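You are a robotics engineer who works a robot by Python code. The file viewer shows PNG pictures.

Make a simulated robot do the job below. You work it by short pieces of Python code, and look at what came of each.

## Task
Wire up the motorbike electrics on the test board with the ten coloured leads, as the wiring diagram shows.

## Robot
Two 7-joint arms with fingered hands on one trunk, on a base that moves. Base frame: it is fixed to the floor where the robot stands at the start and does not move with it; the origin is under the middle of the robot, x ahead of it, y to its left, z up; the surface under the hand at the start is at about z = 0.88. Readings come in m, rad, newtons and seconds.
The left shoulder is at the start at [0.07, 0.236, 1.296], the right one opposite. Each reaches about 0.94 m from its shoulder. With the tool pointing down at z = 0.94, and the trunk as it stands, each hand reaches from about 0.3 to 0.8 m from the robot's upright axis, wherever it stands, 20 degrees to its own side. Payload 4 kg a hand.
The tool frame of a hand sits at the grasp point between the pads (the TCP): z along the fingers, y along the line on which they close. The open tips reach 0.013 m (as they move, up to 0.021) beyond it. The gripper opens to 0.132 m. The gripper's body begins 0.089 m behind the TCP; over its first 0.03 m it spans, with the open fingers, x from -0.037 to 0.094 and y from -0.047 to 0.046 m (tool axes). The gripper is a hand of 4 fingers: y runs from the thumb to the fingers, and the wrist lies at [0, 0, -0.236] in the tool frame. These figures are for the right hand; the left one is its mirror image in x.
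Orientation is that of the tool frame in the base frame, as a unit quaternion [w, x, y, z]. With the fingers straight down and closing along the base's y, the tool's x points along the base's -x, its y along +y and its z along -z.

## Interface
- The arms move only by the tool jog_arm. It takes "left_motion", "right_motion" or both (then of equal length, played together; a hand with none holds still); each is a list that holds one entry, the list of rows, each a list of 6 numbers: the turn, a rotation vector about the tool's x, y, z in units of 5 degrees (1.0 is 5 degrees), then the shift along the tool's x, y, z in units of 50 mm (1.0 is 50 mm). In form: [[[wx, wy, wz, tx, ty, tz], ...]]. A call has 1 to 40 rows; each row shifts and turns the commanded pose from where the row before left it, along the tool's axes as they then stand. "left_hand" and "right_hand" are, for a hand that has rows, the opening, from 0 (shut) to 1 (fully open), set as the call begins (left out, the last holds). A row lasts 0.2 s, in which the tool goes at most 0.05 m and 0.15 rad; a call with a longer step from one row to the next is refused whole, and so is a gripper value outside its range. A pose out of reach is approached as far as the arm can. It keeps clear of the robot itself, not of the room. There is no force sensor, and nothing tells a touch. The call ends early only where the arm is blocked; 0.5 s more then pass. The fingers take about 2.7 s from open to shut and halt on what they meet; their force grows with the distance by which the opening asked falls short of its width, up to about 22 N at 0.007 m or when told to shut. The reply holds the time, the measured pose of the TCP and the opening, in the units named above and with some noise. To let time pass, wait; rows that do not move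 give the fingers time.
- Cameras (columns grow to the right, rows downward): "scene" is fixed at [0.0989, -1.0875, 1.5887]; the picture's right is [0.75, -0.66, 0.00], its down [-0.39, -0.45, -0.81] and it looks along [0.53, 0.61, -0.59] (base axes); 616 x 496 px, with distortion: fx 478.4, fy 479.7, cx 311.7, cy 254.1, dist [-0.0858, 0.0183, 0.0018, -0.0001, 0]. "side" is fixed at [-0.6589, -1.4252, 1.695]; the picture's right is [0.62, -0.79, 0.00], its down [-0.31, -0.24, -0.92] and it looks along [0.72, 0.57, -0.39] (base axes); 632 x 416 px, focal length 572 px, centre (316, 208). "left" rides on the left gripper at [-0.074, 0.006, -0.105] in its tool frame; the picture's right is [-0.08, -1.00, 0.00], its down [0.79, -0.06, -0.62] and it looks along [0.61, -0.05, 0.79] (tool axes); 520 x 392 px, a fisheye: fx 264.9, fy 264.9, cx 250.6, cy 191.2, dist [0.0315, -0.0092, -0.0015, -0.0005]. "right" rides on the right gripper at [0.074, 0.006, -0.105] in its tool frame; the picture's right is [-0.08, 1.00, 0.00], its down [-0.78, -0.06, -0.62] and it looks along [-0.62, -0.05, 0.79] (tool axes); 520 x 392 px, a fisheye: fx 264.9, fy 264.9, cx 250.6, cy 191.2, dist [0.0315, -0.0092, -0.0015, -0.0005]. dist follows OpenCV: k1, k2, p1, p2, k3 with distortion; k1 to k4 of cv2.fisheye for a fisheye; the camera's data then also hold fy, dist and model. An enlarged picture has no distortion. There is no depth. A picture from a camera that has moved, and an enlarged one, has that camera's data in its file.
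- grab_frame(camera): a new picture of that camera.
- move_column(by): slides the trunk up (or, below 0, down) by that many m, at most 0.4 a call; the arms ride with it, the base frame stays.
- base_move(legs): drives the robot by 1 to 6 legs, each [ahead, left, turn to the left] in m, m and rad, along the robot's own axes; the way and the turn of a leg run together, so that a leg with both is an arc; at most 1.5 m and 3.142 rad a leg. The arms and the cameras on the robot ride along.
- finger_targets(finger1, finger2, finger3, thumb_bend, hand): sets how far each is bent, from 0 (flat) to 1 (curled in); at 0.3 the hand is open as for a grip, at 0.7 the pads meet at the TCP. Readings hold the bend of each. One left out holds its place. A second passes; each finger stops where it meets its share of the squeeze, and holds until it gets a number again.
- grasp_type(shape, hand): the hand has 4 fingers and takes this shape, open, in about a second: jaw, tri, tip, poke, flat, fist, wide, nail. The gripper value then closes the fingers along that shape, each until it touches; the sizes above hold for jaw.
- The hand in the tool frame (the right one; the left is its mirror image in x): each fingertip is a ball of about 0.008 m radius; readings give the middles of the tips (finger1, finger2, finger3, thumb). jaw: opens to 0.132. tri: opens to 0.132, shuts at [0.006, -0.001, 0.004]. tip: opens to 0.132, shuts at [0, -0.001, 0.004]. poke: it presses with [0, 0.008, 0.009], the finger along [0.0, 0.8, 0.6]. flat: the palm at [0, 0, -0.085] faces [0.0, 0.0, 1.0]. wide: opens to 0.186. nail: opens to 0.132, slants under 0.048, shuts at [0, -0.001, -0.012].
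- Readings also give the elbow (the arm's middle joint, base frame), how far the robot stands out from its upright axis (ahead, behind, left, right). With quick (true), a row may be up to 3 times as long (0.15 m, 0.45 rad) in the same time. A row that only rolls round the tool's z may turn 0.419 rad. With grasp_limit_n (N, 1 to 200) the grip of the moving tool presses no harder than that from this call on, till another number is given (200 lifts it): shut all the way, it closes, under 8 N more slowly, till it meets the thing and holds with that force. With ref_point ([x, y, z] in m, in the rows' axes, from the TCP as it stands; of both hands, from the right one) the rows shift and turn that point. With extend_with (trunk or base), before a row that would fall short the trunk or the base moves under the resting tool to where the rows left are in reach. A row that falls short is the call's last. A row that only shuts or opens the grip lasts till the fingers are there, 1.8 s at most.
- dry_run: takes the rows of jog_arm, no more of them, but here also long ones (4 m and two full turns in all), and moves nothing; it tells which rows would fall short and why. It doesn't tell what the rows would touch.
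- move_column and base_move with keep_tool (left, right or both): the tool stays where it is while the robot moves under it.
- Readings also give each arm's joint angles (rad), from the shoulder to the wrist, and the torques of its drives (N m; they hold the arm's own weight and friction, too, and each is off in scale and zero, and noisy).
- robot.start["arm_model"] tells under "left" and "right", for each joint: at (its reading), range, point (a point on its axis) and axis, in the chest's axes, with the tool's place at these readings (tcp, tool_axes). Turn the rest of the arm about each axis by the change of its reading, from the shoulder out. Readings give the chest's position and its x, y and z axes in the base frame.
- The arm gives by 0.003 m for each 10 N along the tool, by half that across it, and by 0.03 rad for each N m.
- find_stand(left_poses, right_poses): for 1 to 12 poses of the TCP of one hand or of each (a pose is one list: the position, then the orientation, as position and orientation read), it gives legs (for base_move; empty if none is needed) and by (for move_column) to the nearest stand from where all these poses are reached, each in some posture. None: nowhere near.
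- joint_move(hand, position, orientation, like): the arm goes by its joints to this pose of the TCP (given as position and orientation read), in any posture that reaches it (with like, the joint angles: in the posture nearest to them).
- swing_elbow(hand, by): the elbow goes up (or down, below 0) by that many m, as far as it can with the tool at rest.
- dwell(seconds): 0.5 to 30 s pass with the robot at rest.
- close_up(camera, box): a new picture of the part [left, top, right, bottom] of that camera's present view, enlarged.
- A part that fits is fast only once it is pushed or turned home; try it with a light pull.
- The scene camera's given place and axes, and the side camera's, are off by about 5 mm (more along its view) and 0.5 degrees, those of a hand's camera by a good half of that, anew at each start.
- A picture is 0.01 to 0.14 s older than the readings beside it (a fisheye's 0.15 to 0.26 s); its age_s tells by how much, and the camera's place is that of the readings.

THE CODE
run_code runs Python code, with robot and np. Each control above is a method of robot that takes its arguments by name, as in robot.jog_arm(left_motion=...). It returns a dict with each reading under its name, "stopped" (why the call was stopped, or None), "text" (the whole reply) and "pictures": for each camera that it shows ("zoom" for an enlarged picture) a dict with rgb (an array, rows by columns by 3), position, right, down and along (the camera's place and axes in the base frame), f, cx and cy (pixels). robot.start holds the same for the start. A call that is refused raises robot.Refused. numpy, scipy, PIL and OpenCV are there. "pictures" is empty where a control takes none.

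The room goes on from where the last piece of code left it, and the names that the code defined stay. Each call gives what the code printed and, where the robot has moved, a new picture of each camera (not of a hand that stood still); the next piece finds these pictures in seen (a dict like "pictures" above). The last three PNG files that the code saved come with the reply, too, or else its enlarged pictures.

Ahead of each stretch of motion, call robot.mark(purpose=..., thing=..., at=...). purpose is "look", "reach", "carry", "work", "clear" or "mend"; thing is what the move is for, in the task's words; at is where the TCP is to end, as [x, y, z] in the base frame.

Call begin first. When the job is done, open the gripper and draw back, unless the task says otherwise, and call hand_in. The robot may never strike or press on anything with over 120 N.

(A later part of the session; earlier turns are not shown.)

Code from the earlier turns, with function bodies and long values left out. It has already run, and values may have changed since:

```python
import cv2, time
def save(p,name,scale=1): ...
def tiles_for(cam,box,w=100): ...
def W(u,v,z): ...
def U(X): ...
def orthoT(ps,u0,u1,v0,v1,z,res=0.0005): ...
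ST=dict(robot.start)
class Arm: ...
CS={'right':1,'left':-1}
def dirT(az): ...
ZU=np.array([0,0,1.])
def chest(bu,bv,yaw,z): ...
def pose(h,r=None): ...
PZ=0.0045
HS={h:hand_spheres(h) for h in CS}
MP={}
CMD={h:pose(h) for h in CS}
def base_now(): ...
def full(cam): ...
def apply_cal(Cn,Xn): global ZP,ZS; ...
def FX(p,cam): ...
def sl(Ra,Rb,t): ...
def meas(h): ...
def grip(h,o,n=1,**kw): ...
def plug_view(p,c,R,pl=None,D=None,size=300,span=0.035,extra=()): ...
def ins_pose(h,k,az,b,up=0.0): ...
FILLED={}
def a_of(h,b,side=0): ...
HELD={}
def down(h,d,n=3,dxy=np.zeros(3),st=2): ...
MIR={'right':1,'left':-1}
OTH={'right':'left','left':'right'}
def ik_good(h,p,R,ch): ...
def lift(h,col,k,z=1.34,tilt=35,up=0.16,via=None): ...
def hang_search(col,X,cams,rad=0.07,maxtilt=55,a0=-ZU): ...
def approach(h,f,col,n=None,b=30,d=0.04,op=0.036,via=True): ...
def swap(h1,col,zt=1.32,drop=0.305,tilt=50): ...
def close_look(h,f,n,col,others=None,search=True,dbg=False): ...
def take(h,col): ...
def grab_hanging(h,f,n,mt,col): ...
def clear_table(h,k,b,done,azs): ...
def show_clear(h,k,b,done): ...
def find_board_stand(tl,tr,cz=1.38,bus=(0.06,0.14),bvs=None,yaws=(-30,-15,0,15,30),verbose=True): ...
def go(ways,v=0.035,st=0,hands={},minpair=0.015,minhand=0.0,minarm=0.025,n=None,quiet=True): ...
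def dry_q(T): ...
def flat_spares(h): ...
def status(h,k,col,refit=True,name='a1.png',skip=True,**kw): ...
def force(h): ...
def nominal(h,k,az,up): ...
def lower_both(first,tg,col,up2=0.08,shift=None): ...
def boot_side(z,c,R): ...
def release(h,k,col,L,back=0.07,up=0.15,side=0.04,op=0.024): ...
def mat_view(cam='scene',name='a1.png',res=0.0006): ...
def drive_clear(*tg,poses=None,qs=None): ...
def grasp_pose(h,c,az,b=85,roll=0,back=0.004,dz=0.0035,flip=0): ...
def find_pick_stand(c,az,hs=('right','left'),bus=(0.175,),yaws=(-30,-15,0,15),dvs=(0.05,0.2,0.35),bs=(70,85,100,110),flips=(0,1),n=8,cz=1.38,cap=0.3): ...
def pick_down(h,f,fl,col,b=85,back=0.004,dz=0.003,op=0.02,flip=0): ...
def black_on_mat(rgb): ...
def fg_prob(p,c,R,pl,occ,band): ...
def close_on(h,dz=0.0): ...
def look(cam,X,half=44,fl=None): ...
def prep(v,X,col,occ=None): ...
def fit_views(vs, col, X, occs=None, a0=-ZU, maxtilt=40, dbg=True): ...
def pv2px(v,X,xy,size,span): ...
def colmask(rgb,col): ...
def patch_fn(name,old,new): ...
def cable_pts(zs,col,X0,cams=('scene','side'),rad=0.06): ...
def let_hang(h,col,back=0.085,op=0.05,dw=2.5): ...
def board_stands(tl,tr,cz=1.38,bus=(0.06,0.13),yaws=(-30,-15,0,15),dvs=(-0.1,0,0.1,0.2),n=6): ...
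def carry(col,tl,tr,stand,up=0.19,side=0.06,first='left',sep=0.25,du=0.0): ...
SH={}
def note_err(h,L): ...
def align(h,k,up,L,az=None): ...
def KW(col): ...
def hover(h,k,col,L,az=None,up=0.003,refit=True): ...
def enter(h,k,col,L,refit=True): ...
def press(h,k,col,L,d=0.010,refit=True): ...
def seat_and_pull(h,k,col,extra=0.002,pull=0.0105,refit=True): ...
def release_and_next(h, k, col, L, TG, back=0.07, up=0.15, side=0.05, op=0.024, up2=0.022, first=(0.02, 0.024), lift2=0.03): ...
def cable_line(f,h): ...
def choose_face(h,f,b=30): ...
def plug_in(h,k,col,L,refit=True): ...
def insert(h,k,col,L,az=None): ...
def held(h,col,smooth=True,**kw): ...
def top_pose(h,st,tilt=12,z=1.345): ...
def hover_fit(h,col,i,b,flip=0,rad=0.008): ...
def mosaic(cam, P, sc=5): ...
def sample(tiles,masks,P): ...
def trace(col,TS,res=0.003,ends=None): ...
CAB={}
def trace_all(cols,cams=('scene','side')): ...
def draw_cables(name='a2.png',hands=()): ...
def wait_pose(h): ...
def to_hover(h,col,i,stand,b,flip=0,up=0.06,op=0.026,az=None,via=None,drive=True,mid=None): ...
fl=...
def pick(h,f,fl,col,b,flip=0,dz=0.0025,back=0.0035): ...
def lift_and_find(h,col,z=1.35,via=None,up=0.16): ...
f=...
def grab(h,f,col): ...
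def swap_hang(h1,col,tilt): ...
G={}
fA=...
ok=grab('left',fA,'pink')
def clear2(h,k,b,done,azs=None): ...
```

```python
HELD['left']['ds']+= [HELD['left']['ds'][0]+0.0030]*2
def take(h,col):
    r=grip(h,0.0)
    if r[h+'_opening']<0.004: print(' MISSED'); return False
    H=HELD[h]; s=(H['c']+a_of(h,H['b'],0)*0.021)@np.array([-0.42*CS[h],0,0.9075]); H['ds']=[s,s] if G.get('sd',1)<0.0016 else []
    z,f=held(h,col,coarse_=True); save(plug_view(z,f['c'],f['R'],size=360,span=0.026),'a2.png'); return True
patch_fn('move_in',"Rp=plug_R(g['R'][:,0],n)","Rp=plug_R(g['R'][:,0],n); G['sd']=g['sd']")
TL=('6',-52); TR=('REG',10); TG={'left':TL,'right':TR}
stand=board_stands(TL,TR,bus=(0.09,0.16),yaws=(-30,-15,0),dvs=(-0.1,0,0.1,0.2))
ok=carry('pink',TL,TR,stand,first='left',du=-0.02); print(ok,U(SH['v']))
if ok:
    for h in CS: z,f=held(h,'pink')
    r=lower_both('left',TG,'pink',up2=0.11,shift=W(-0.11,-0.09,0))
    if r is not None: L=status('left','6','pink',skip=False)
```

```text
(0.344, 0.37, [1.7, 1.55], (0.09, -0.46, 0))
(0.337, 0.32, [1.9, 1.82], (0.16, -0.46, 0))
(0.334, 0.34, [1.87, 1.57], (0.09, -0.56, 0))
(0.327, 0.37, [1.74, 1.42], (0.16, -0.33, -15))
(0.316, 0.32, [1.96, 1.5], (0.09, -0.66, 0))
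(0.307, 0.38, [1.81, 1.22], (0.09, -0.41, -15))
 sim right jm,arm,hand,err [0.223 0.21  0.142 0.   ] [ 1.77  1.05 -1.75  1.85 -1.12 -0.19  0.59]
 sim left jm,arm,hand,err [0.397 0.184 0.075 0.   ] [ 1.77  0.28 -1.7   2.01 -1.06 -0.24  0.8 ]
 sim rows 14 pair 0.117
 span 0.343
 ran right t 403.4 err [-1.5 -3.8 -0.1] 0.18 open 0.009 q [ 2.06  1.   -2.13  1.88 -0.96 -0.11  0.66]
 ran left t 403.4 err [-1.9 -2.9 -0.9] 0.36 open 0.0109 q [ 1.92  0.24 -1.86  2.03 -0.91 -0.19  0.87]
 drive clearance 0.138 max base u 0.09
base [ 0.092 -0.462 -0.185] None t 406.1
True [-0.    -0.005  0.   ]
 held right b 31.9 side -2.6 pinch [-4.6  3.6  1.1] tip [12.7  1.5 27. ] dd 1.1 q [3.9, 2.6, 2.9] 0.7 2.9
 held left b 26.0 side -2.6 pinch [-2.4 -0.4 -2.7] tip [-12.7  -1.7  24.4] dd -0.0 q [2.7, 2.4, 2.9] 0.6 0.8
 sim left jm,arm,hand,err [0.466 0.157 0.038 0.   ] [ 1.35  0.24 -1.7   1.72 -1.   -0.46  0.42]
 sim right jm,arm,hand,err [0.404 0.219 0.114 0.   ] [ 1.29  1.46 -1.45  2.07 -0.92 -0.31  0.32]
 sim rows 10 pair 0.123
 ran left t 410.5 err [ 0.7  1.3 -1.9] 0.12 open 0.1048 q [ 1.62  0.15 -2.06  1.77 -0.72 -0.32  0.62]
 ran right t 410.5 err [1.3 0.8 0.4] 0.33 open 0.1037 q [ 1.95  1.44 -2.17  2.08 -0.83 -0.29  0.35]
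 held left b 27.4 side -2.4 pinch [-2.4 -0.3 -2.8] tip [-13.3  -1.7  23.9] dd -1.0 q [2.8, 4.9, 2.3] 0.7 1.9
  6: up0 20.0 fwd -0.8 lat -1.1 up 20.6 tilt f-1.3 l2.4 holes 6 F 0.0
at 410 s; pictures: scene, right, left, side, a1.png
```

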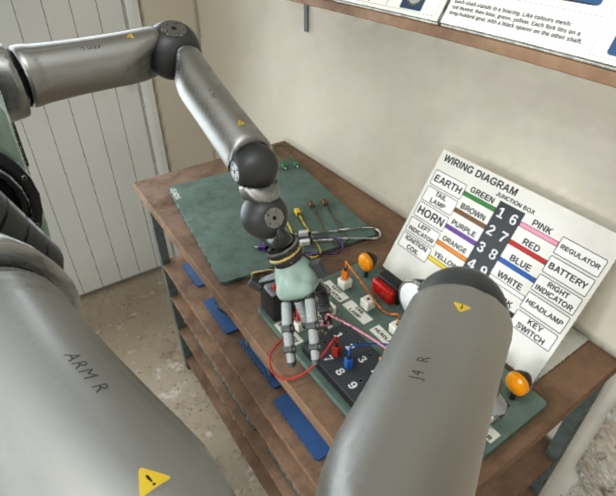

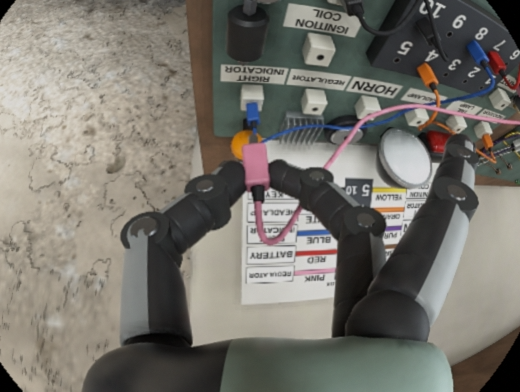

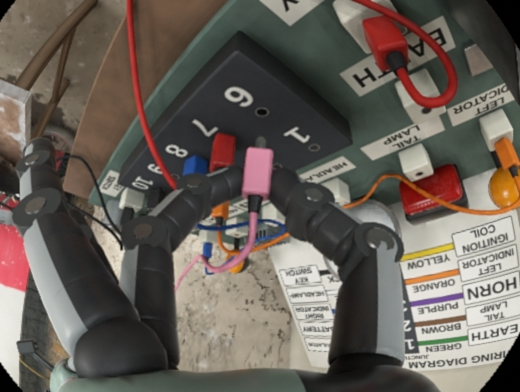

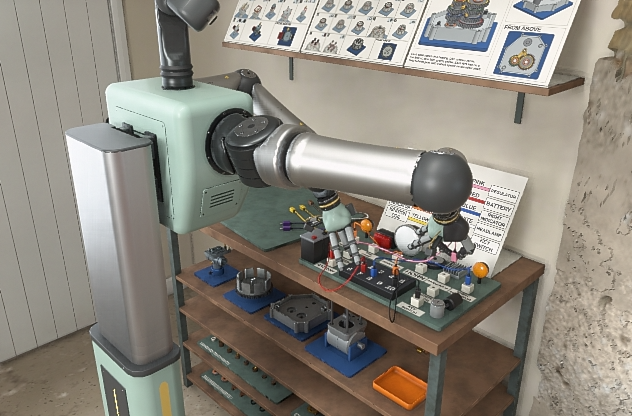

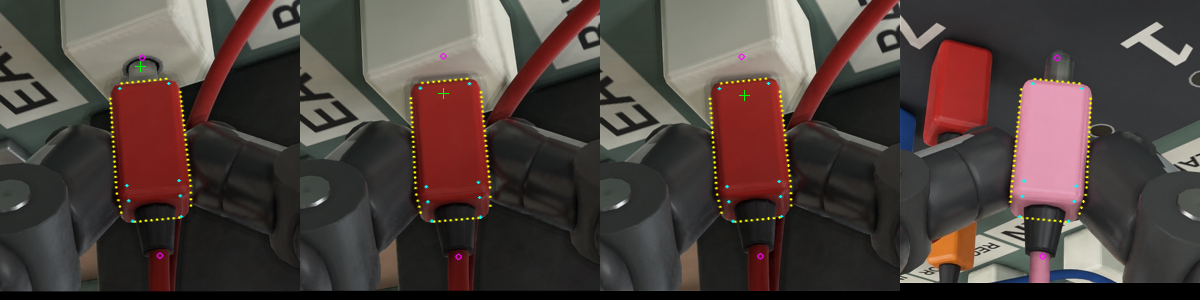

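```python
for i in range(3): z,f=held('left','pink')
for i in range(2): z2,f2=held('right','pink')
L=status('left','6','pink',skip=False)
save(np.hstack([plug_view(z,f['c'],f['R'],size=450,span=0.026),plug_view(z2,f2['c'],f2['R'],size=450,span=0.026)]),'a2.png'); print(np.round(np.array(HELD['left']['ds'])*1000,1))
```

```text
held left b 28.7 side -2.3 pinch [-2.6 -0.3 -2.5] tip [-13.5  -1.6  24. ] dd -0.5 q [2.4, 4.6, 2.2] 0.7 1.9
 held left b 29.7 side -2.1 pinch [-2.7 -0.3 -2.2] tip [-13.7  -1.6  24. ] dd -0.4 q [2.4, 4.3, 2.3] 0.7 1.8
 held left b 30.3 side -2.0 pinch [-2.7 -0.3 -2.2] tip [-13.9  -1.6  23.9] dd -0.7 q [2.5, 4.5, 2.3] 0.7 1.8
 held right b 30.5 side -1.2 pinch [-4.7  1.2 -0.2] tip [13.2 -0.4 26.5] dd -1.0 q [4.0, 2.8, 2.2] 0.7 2.3
 held right b 29.6 side -2.1 pinch [-4.6  1.3 -0.4] tip [13.  -0.6 26.6] dd -0.6 q [4.3, 2.7, 2.4] 0.7 2.1
 held left b 30.7 side -2.0 pinch [-2.8 -0.3 -2.1] tip [-14.   -1.6  23.9] dd -0.4 q [2.4, 4.5, 2.4] 0.7 1.8
  6: up0 19.3 fwd -1.9 lat -1.2 up 20.7 tilt f-4.6 l1.9 holes 6 F 0.0
[15.6 18.6 18.6 16.8 16.2 16.1 16.  15.9 15.8]
at 410 s; pictures: a1.png, a2.png
```

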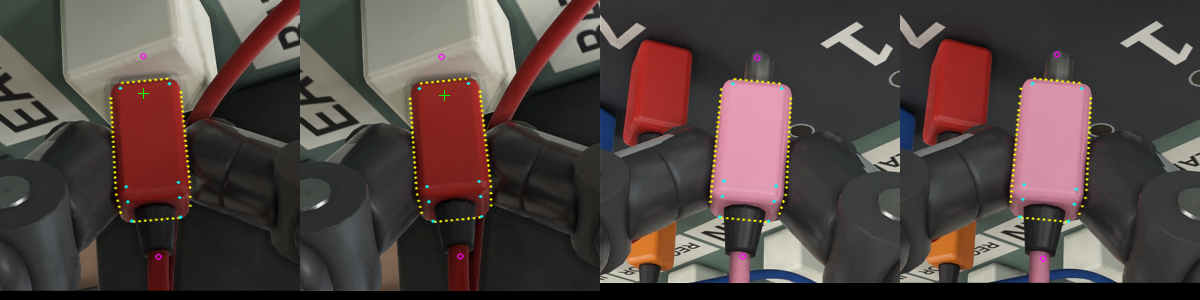

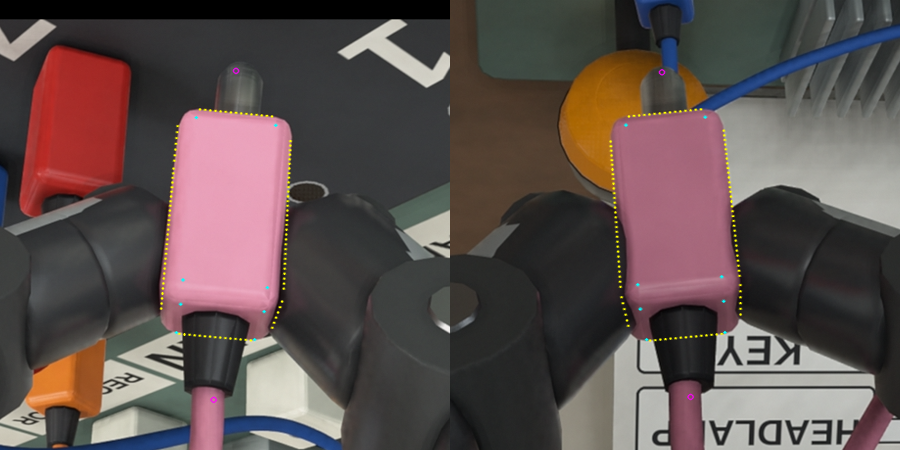

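```python
HELD['left']['ds']=[0.0175]*6; L=status('left','6','pink',skip=False)
L,ok=insert('left','6','pink',L); print(ok)
```

```text
held left b 31.1 side -1.9 pinch [-2.8 -0.3 -2. ] tip [-14.1  -1.6  23.8] dd -0.2 q [2.3, 4.3, 2.3] 0.7 1.8
  6: up0 19.2 fwd -0.9 lat -1.2 up 19.9 tilt f-5.0 l1.9 holes 6 F 0.0
 held left b 30.3 side -3.3 pinch [-2.3 -0.5 -3. ] tip [-14.3  -1.8  23.1] dd -2.6 q [5.5, 6.4, 2.1] 0.7 1.6
  6: up0 5.7 fwd 0.7 lat -0.8 up 5.2 tilt f0.6 l1.5 holes 5 F 0.0
  errs [[-0.8, 2.7, -2.5], [-1.2, 1.2, -0.4]]
 held left b 29.9 side -2.8 pinch [-1.9 -0.7 -2.9] tip [-13.9  -1.4  23. ] dd -2.2 q [5.4, 6.1, 1.9] 0.7 1.9
  6: up0 -2.5 fwd 0.7 lat -0.5 up -2.9 tilt f0.5 l-0.7 holes 4 F 5.3
 held left b 29.7 side -3.1 pinch [-1.3 -1.  -3. ] tip [-13.7  -1.2  22.4] dd -1.9 q [5.5, 5.9, 1.9] 0.6 1.9
  6: up0 -9.0 fwd 0.4 lat -0.4 up -9.3 tilt f0.9 l-0.3 holes 4 F 10.5
  pressed 13.6
 held left b 28.8 side -2.9 pinch [-2.4 -0.9 -2.8] tip [-13.8  -1.3  23.7] dd -0.3 q [5.7, 5.4, 1.8] 0.6 1.9
  6: up0 -9.2 fwd -0.9 lat -0.6 up -8.6 tilt f1.3 l-0.4 holes 4 F -4.4
True
at 416 s; pictures: scene, left, side, a1.png
```

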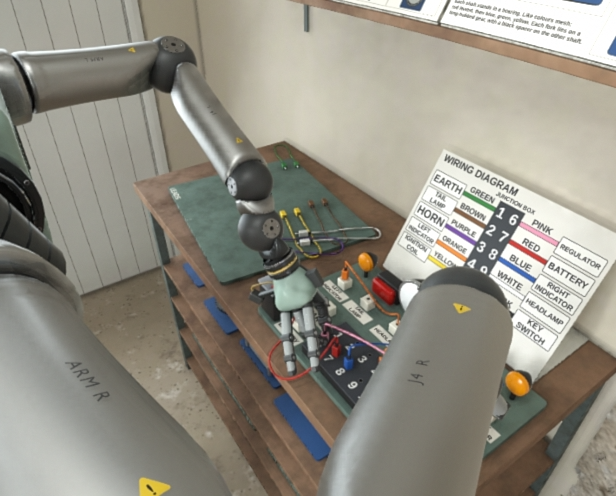

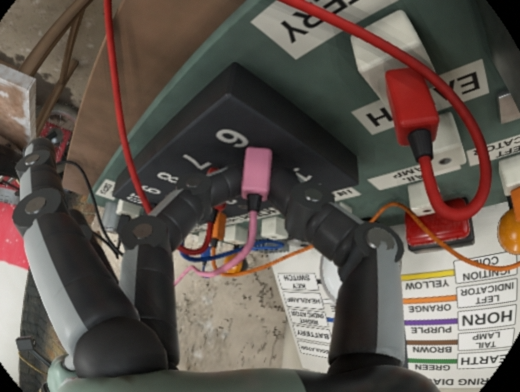

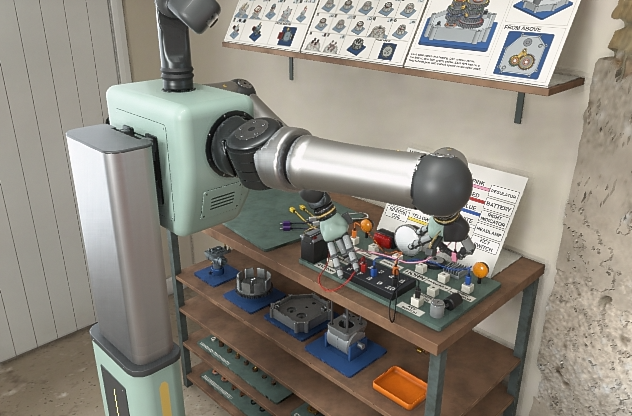

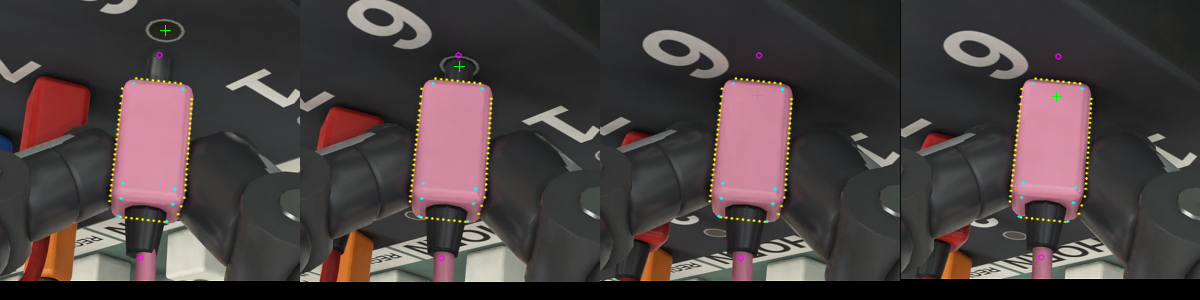

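```python
L2=release_and_next('left','6','pink',L,TG,back=0.06,up=0.17,side=0.10,via=[W(0.645,-0.80,0.995)],lift2=0.025,first=(0.014,0.026))
```

```text
grip left t 417.3 open 0.0241 [0.0, 0.63, 0.02, 0.63] [0.0006, 0.0193, 0.0048] [0.0, -0.0223, 0.0045]
 sim right jm,arm,hand,err [0.448 0.198 0.039 0.   ] [ 1.16  0.97 -1.41  1.64 -0.89 -0.43  0.29]
 sim rows 12 pair 0.269
 ran right t 423.4 err [2.1 0.8 1.2] 0.28 open 0.1038 q [ 1.64  0.92 -2.1   1.69 -0.63 -0.29  0.51]
 held right b 29.2 side -1.7 pinch [-4.8  1.1 -0.2] tip [12.7 -0.6 27. ] dd 0.1 q [2.9, 1.8, 2.5] 0.7 1.9
  REG: up0 22.5 fwd 1.7 lat 0.5 up 21.3 tilt f0.8 l-1.7 holes 4 F 0.0
at 423 s; pictures: scene, right, left, side, a1.png
```

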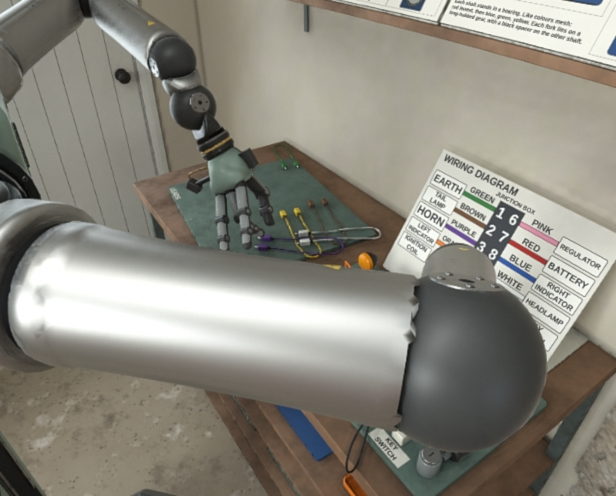

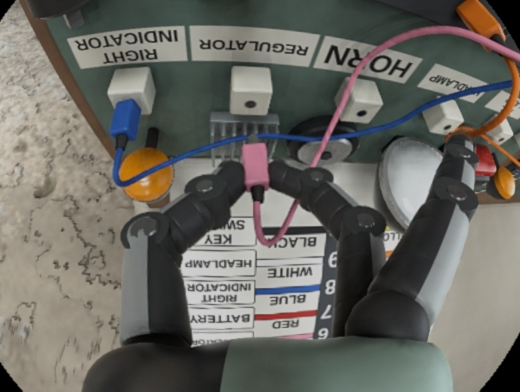

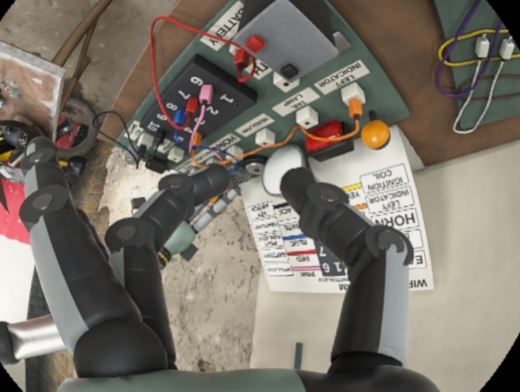

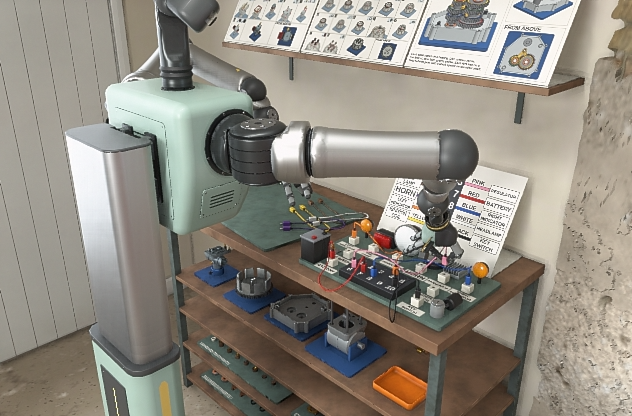

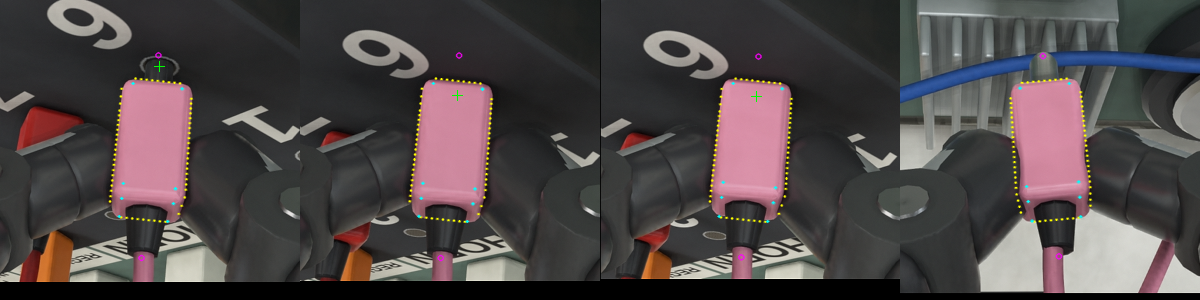

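```python
L,ok=insert('right','REG','pink',L2); print(ok)
```

```text
held right b 29.0 side -1.4 pinch [-4.5  1.1 -0.7] tip [13.  -0.5 26.5] dd -0.5 q [2.5, 2.9, 2.6] 0.7 2.1
  REG: up0 2.1 fwd -1.4 lat -0.8 up 3.1 tilt f0.1 l0.0 holes 3 F 0.0
  errs [[2.6, 1.1, 0.4], [1.6, 0.1, 0.4]]
 held right b 29.0 side -1.5 pinch [-4.4  1.  -0.3] tip [12.6 -0.6 26.6] dd 0.0 q [2.7, 4.1, 2.6] 0.7 1.9
  REG: up0 -3.4 fwd 0.4 lat -0.1 up -3.7 tilt f0.1 l0.4 holes 2 F 1.7
 held right b 29.8 side -1.8 pinch [-4.1  0.9 -0. ] tip [12.5 -0.8 26.2] dd 0.1 q [3.9, 3.3, 1.9] 0.7 2.3
  REG: up0 -9.2 fwd 1.0 lat -0.1 up -9.9 tilt f-0.4 l-0.0 holes 3 F 8.8
  pressed 13.1
 held right b 29.8 side -1.5 pinch [-4.9  0.7  0.4] tip [12.5 -1.  27.2] dd 0.7 q [3.6, 3.3, 1.8] 0.7 2.1
  REG: up0 -9.4 fwd 0.4 lat 0.0 up -9.7 tilt f-0.9 l0.4 holes 3 F -2.8
True
at 429 s; pictures: scene, right, side, a1.png
```

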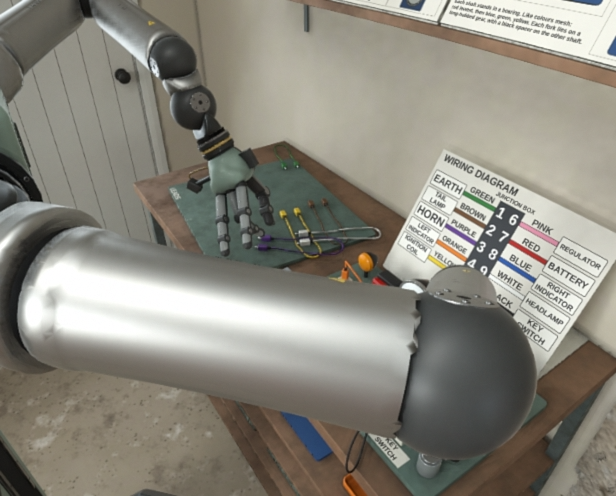

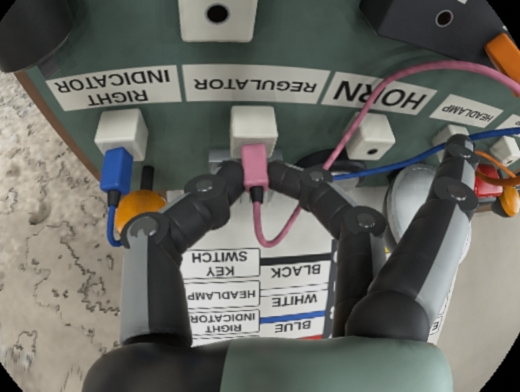

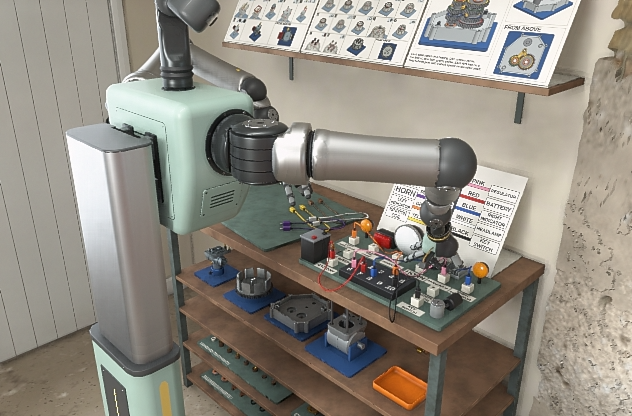

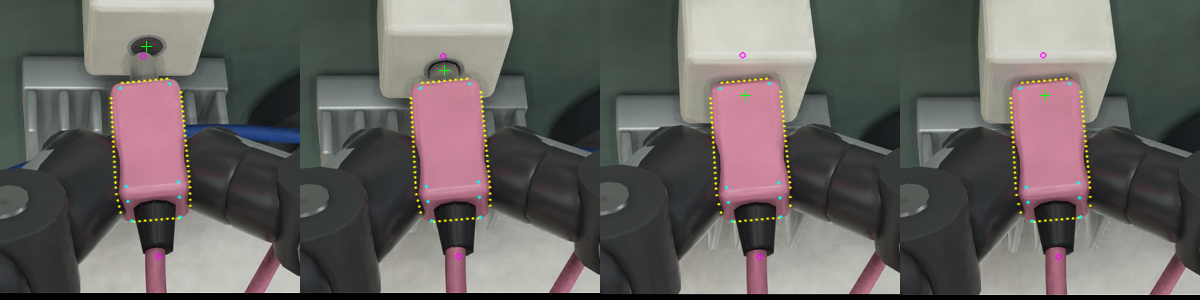

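```python
r=release('right','REG','pink',L,back=0.10,up=0.17,side=0.0)
fl=full('left'); ts=[look('left',W(u,v,ZP),60,fl) for u,v in ((0.68,-0.19),(0.78,-0.22),(0.78,-0.3))]
a=orthoT([FX(t,'side') for t in tiles_for('side',[268,195,380,245],70)],0.6,0.98,-0.36,-0.04,0.895,0.0005)
b=orthoT([FX(t,'scene') for t in tiles_for('scene',[245,190,390,265],80)],0.6,0.98,-0.36,-0.04,0.895,0.0005)
save(np.hstack([a,b]),'a2.png')
```

```text
grip right t 430.2 open 0.0252 [0.0, 0.62, 0.01, 0.63] [0.0001, 0.0207, 0.0051] [0.0003, -0.0209, 0.0043]
at 433 s; pictures: scene, right, side, a2.png
```

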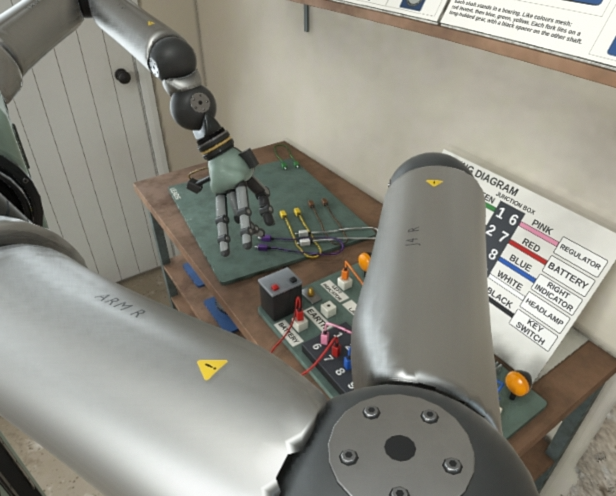

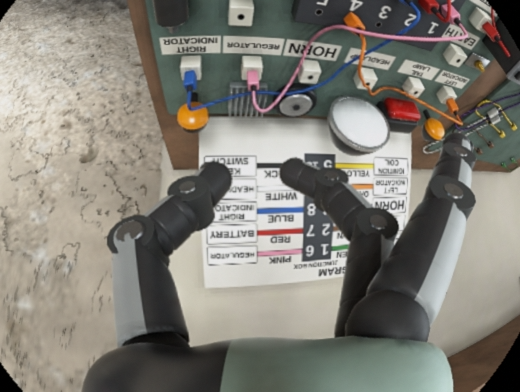

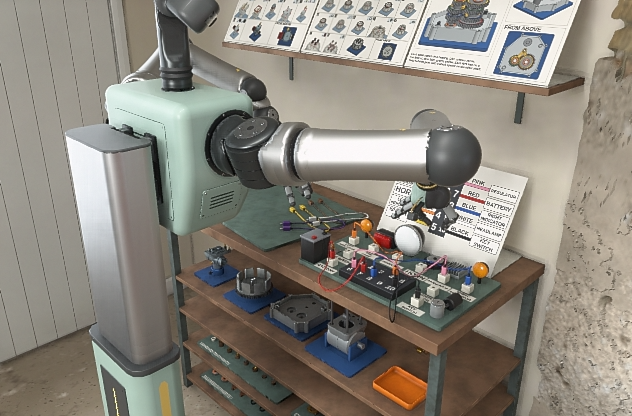

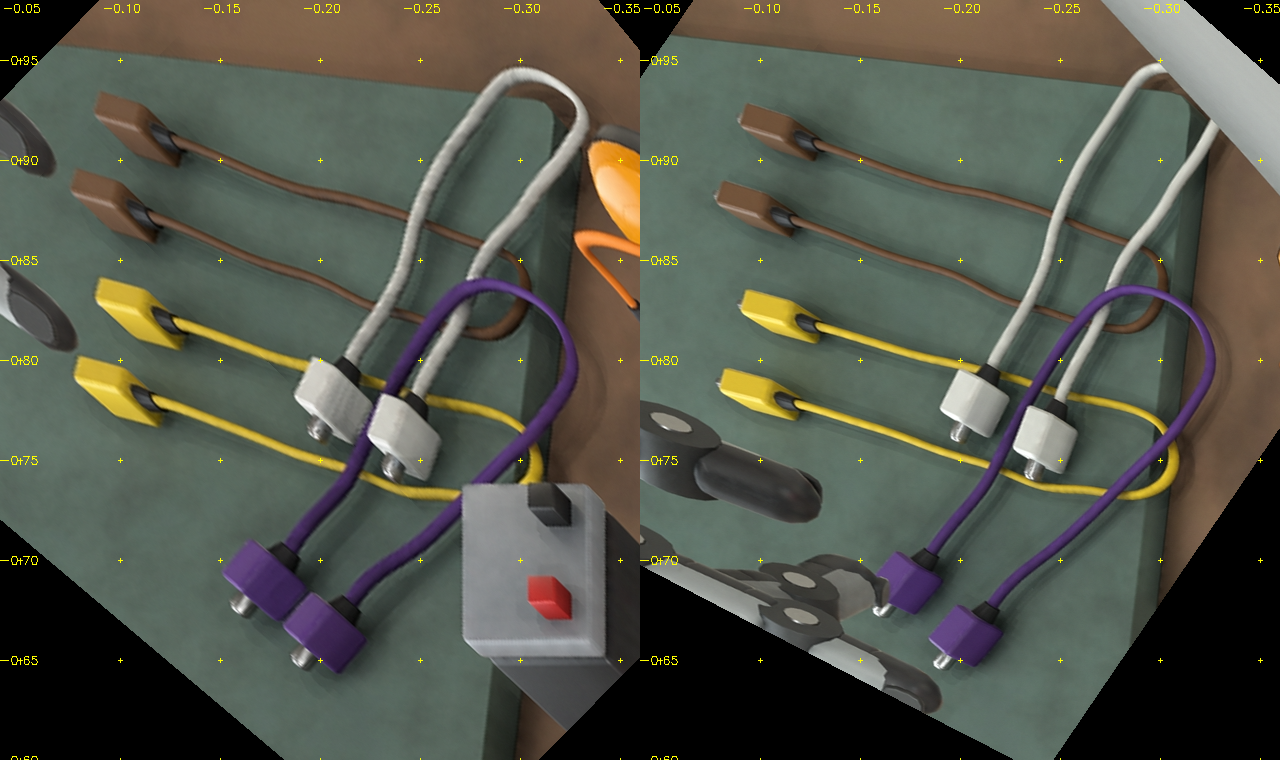

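```python
print(ik_good('left',*grasp_pose('left',MP['purple'][0][0],139,b=90),chest(0.11,-0.19,0,1.38)))
r=to_hover('left','purple',0,(0.11,-0.19,0),90)
if r is not None: f,fl=hover_fit('left','purple',0,90)
```

```text
(np.float64(0.2665535200283733), array([ 1.4225,  0.0191, -1.9162,  1.0094, -1.1995,  0.0567,  0.311 ]))
 drive clearance 0.118 max base u 0.11
base [ 0.109 -0.192 -0.013] None t 435.3
 wait {'d': 0.2, 'az': 60} 0.068
 sim left jm,arm,hand,err [0.268 0.174 0.069 0.   ] [ 1.6   0.06 -1.98  1.19 -1.2   0.17  0.45]
 sim right jm,arm,hand,err [0.226 0.266 0.104 0.   ] [ 1.48  1.08 -1.53  2.29 -1.03 -0.13  0.11]
 sim rows 13 pair 0.078
 ran left t 438.6 err [0.6 0.4 0.8] 0.23 open 0.0261 q [ 1.71  0.02 -2.19  1.28 -1.01  0.3   0.58]
 ran right t 438.6 err [-0.   0.1 -2.9] 0.37 open 0.0358 q [ 1.83  1.04 -1.97  2.31 -0.83 -0.11  0.16]
 flat [ 0.6864 -0.1747  0.897 ] az 139.7 pitch 0.6 [0.15] [0.75]
at 439 s; pictures: scene, right, left, side, a1.png
```

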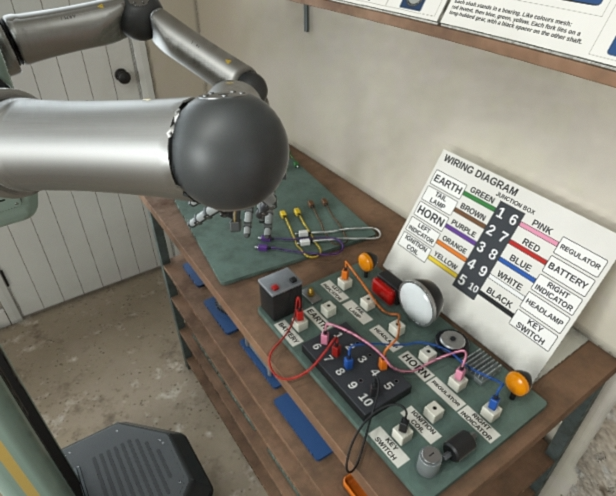

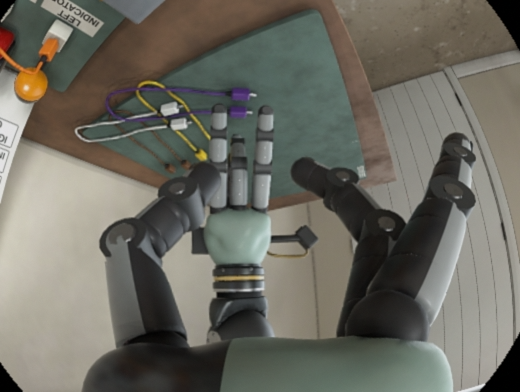

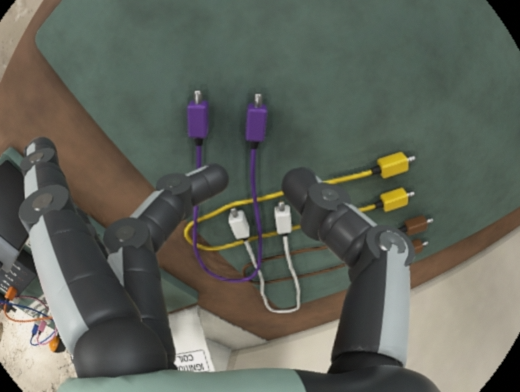

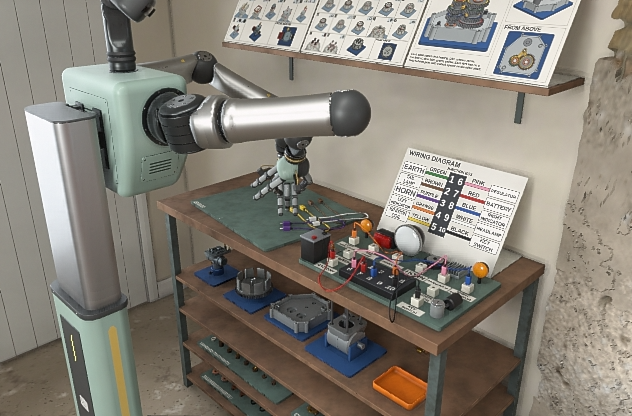

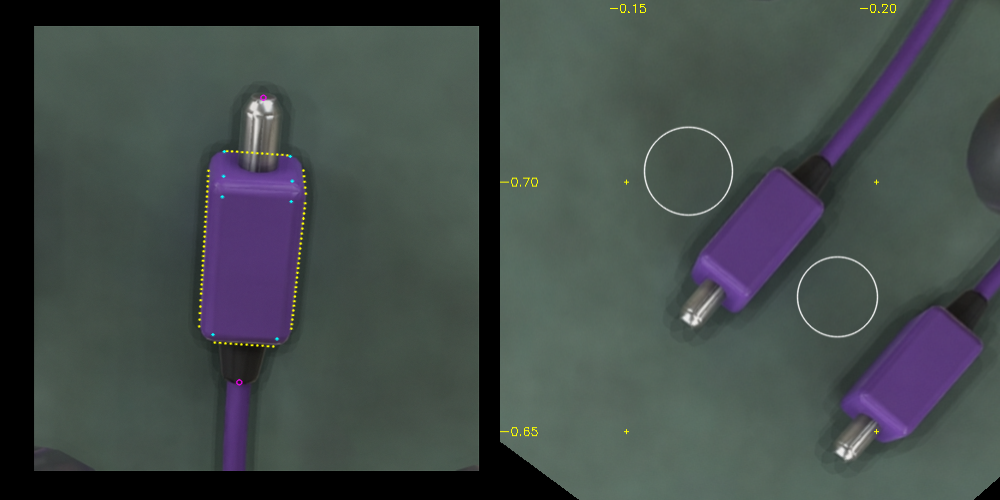

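```python
TS=trace_all(['blue','orange','pink'])
patch_fn('lift','seconds=2.5','seconds=3.2')
if pick('left',f,fl,'purple',90):
    R0=CMD['left'][1]; top=top_pose('left',base_now(),12,1.36)
    f=lift_and_find('left','purple',z=1.36,via=[(W(0.70,-0.185,0.96),R0),(W(0.735,-0.195,1.10),sl(R0,top[1],0.3))])
```

```text
blue len 0.363 cost 0.05 zmax 0.963
orange len 0.341 cost 0.0 zmax 0.966
pink len 0.352 cost 0.0 zmax 0.972
 ran left t 440.5 err [-0.8 -1.2  1.3] 0.28 open 0.0215 q [ 1.6  -0.01 -2.22  1.18 -0.97  0.26  0.56]
 pinch in plug axes [-2.1  0.7  6.5] [0.25] [0.75] tq [24.24, 0.17, 8.0, -0.77, 0.4, -0.16, -0.04]
  CHECK
at 441 s; pictures: scene, left, side, a2.png, a1.png
```

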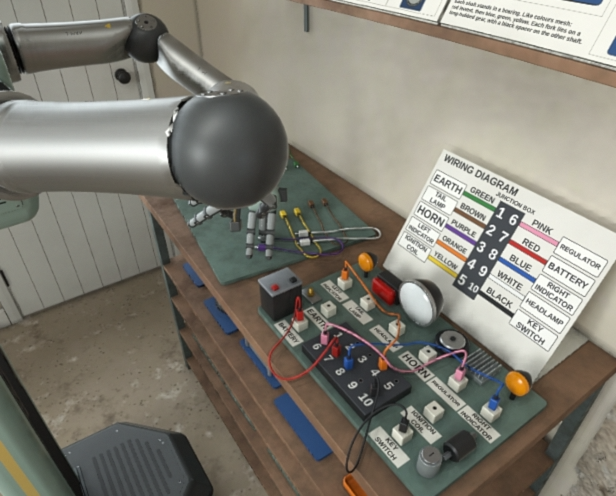

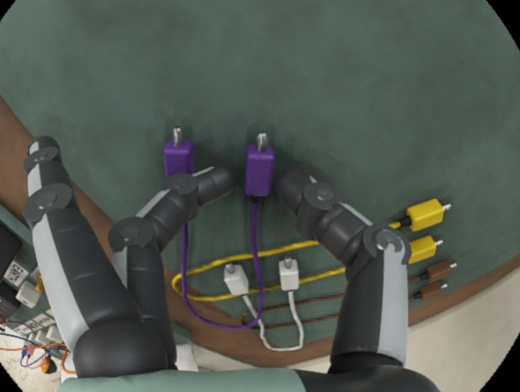

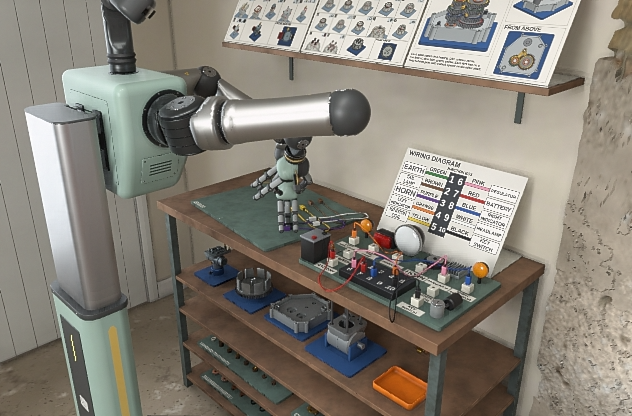

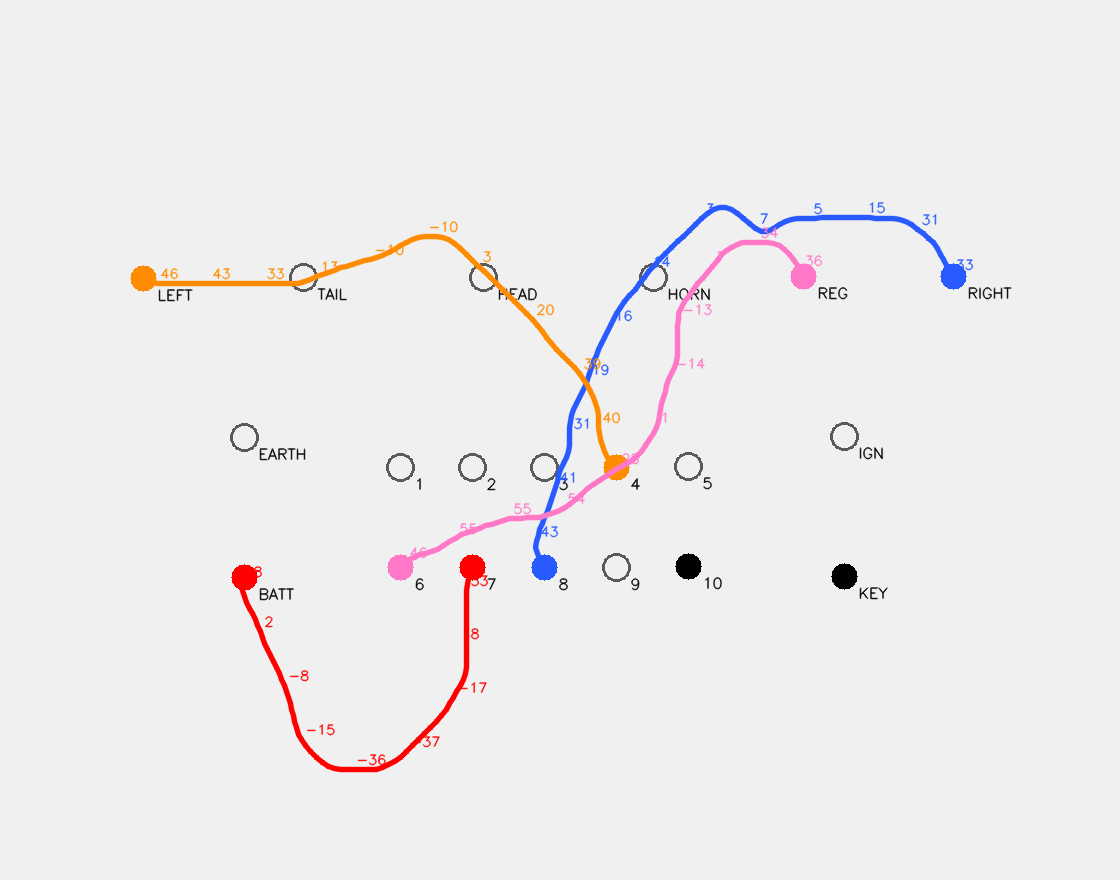

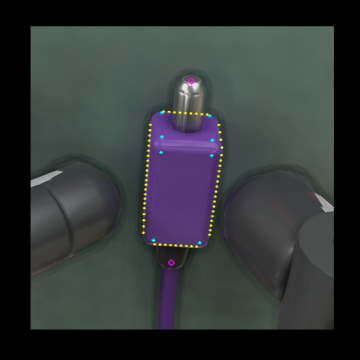

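```python
def pinch_h(h): pm,Rm=meas(h); return ((pm+Rm@[0,-0.001,PZ])[2]-ZP)*1000
def pick(h,f,fl,col,b,flip=0,dz=0.0025,back=0.0035):
    pin=pick_down(h,f,fl,col,b=b,dz=dz,back=back,flip=flip); print('  height',round(pinch_h(h),1))
    if pin is None or abs(pin[1])>3 or not -7<pin[0]<0 or pinch_h(h)>5.6: print('  CHECK'); return False
    return grip(h,0.0)[h+'_opening']>0.006
print(pinch_h('left'))
if pinch_h('left')<5 and grip('left',0.0)['left_opening']>0.006:
    R0=CMD['left'][1]; top=top_pose('left',base_now(),12,1.36)
    f=lift_and_find('left','purple',z=1.36,via=[(W(0.70,-0.185,0.96),R0),(W(0.735,-0.195,1.10),sl(R0,top[1],0.3))])
```

```text
5.352768484154113
at 441 s; pictures: none, as the robot has not moved
```

```python
p,R=CMD['left']; print('cmd',((p+R@[0,-0.001,PZ])[2]-ZP)*1000,'read',((pose('left')[0]+R@[0,-0.001,PZ])[2]-ZP)*1000,'hover fit z',(f['c'][2]-ZP)*1000,ST['left_fingertips'])
p,R=meas('left'); ims=[look(c,p-ZU*0.003,24)['rgb'] for c in ('scene','side')]+[look('right',p,40)['rgb']]
save(np.hstack([cv2.resize(x,(int(x.shape[1]*420/x.shape[0]),420)) for x in ims]),'a1.png')
```

```text
cmd 3.5461485692044326 read 4.892920308939397 hover fit z 0.11900484174331982 [[-0.0231, 0.1024, -0.0122], [-0.0004, 0.0169, 0.0052], [0.0227, 0.1021, -0.0117], [-0.0002, -0.0187, 0.0033]]
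at 441 s; pictures: a1.png
```

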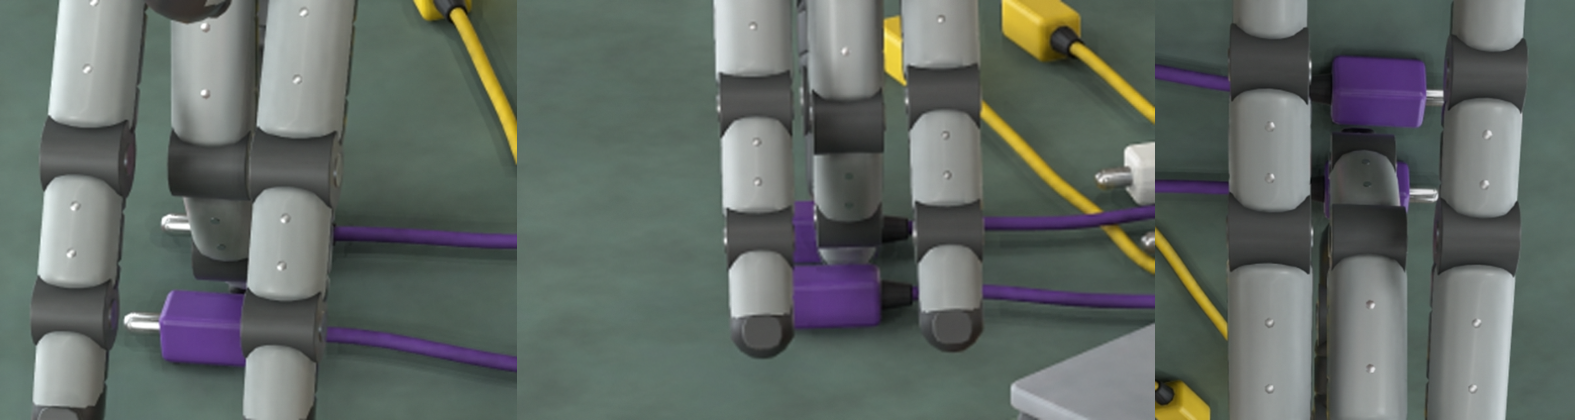

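```python
def pick(h,f,fl,col,b,flip=0,dz=0.0015,back=0.0035):
    pin=pick_down(h,f,fl,col,b=b,dz=dz,back=back,flip=flip); ph=pinch_h(h); print('  height',round(ph,1))
    if pin is None or abs(pin[1])>3 or not -7<pin[0]<0 or ph>6.5: print('  CHECK'); return False
    if ph>4.4 and abs(b-90)<18: down(h,(ph-3.2)/1000,n=1,st=0)
    return grip(h,0.0)[h+'_opening']>0.006
down('left',0.002,n=1,st=0)
if grip('left',0.0)['left_opening']>0.006:
    R0=CMD['left'][1]; top=top_pose('left',base_now(),12,1.36)
    f=lift_and_find('left','purple',z=1.36,via=[(W(0.70,-0.185,0.96),R0),(W(0.735,-0.195,1.10),sl(R0,top[1],0.3))])
```

```text
grip left t 442.2 open 0.0106 [0.04, 0.69, 0.03, 0.67] [-0.0004, 0.0114, 0.0038] [-0.0002, -0.0147, 0.0022]
 sim left jm,arm,hand,err [0.231 0.102 0.014 0.   ] [ 2.49  0.4  -2.    1.66 -1.24  0.76  0.42]
 sim rows 19 pair 0.079
 dry: every row is in reach
 ran left t 446.8 err [ 1.6 -1.9  1. ] 0.53 open 0.0107 q [ 2.48  0.4  -1.98  1.66 -1.26  0.75  0.42]
left 450.1 0.0107 tip [0.23, 0.69, 0.26, 0.67] [[-0.0236, 0.0803, 0.0026], [-0.0004, 0.0114, 0.0038], [0.023, 0.0782, 0.0038], [-0.0006, -0.013, 0.0029]]
 none in scene
 cands [(82, 2, 41), (86, 2, 41), (164, 0, 44), (187, 1, 43)]
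 hang [ 0.6885 -0.1551  0.9768] ['side', 'left', 'right'] [0.91, 1.23, 1.83] tilt 1.9 toward 40 n az 40.9
at 451 s; pictures: scene, left, side, a1.png
```

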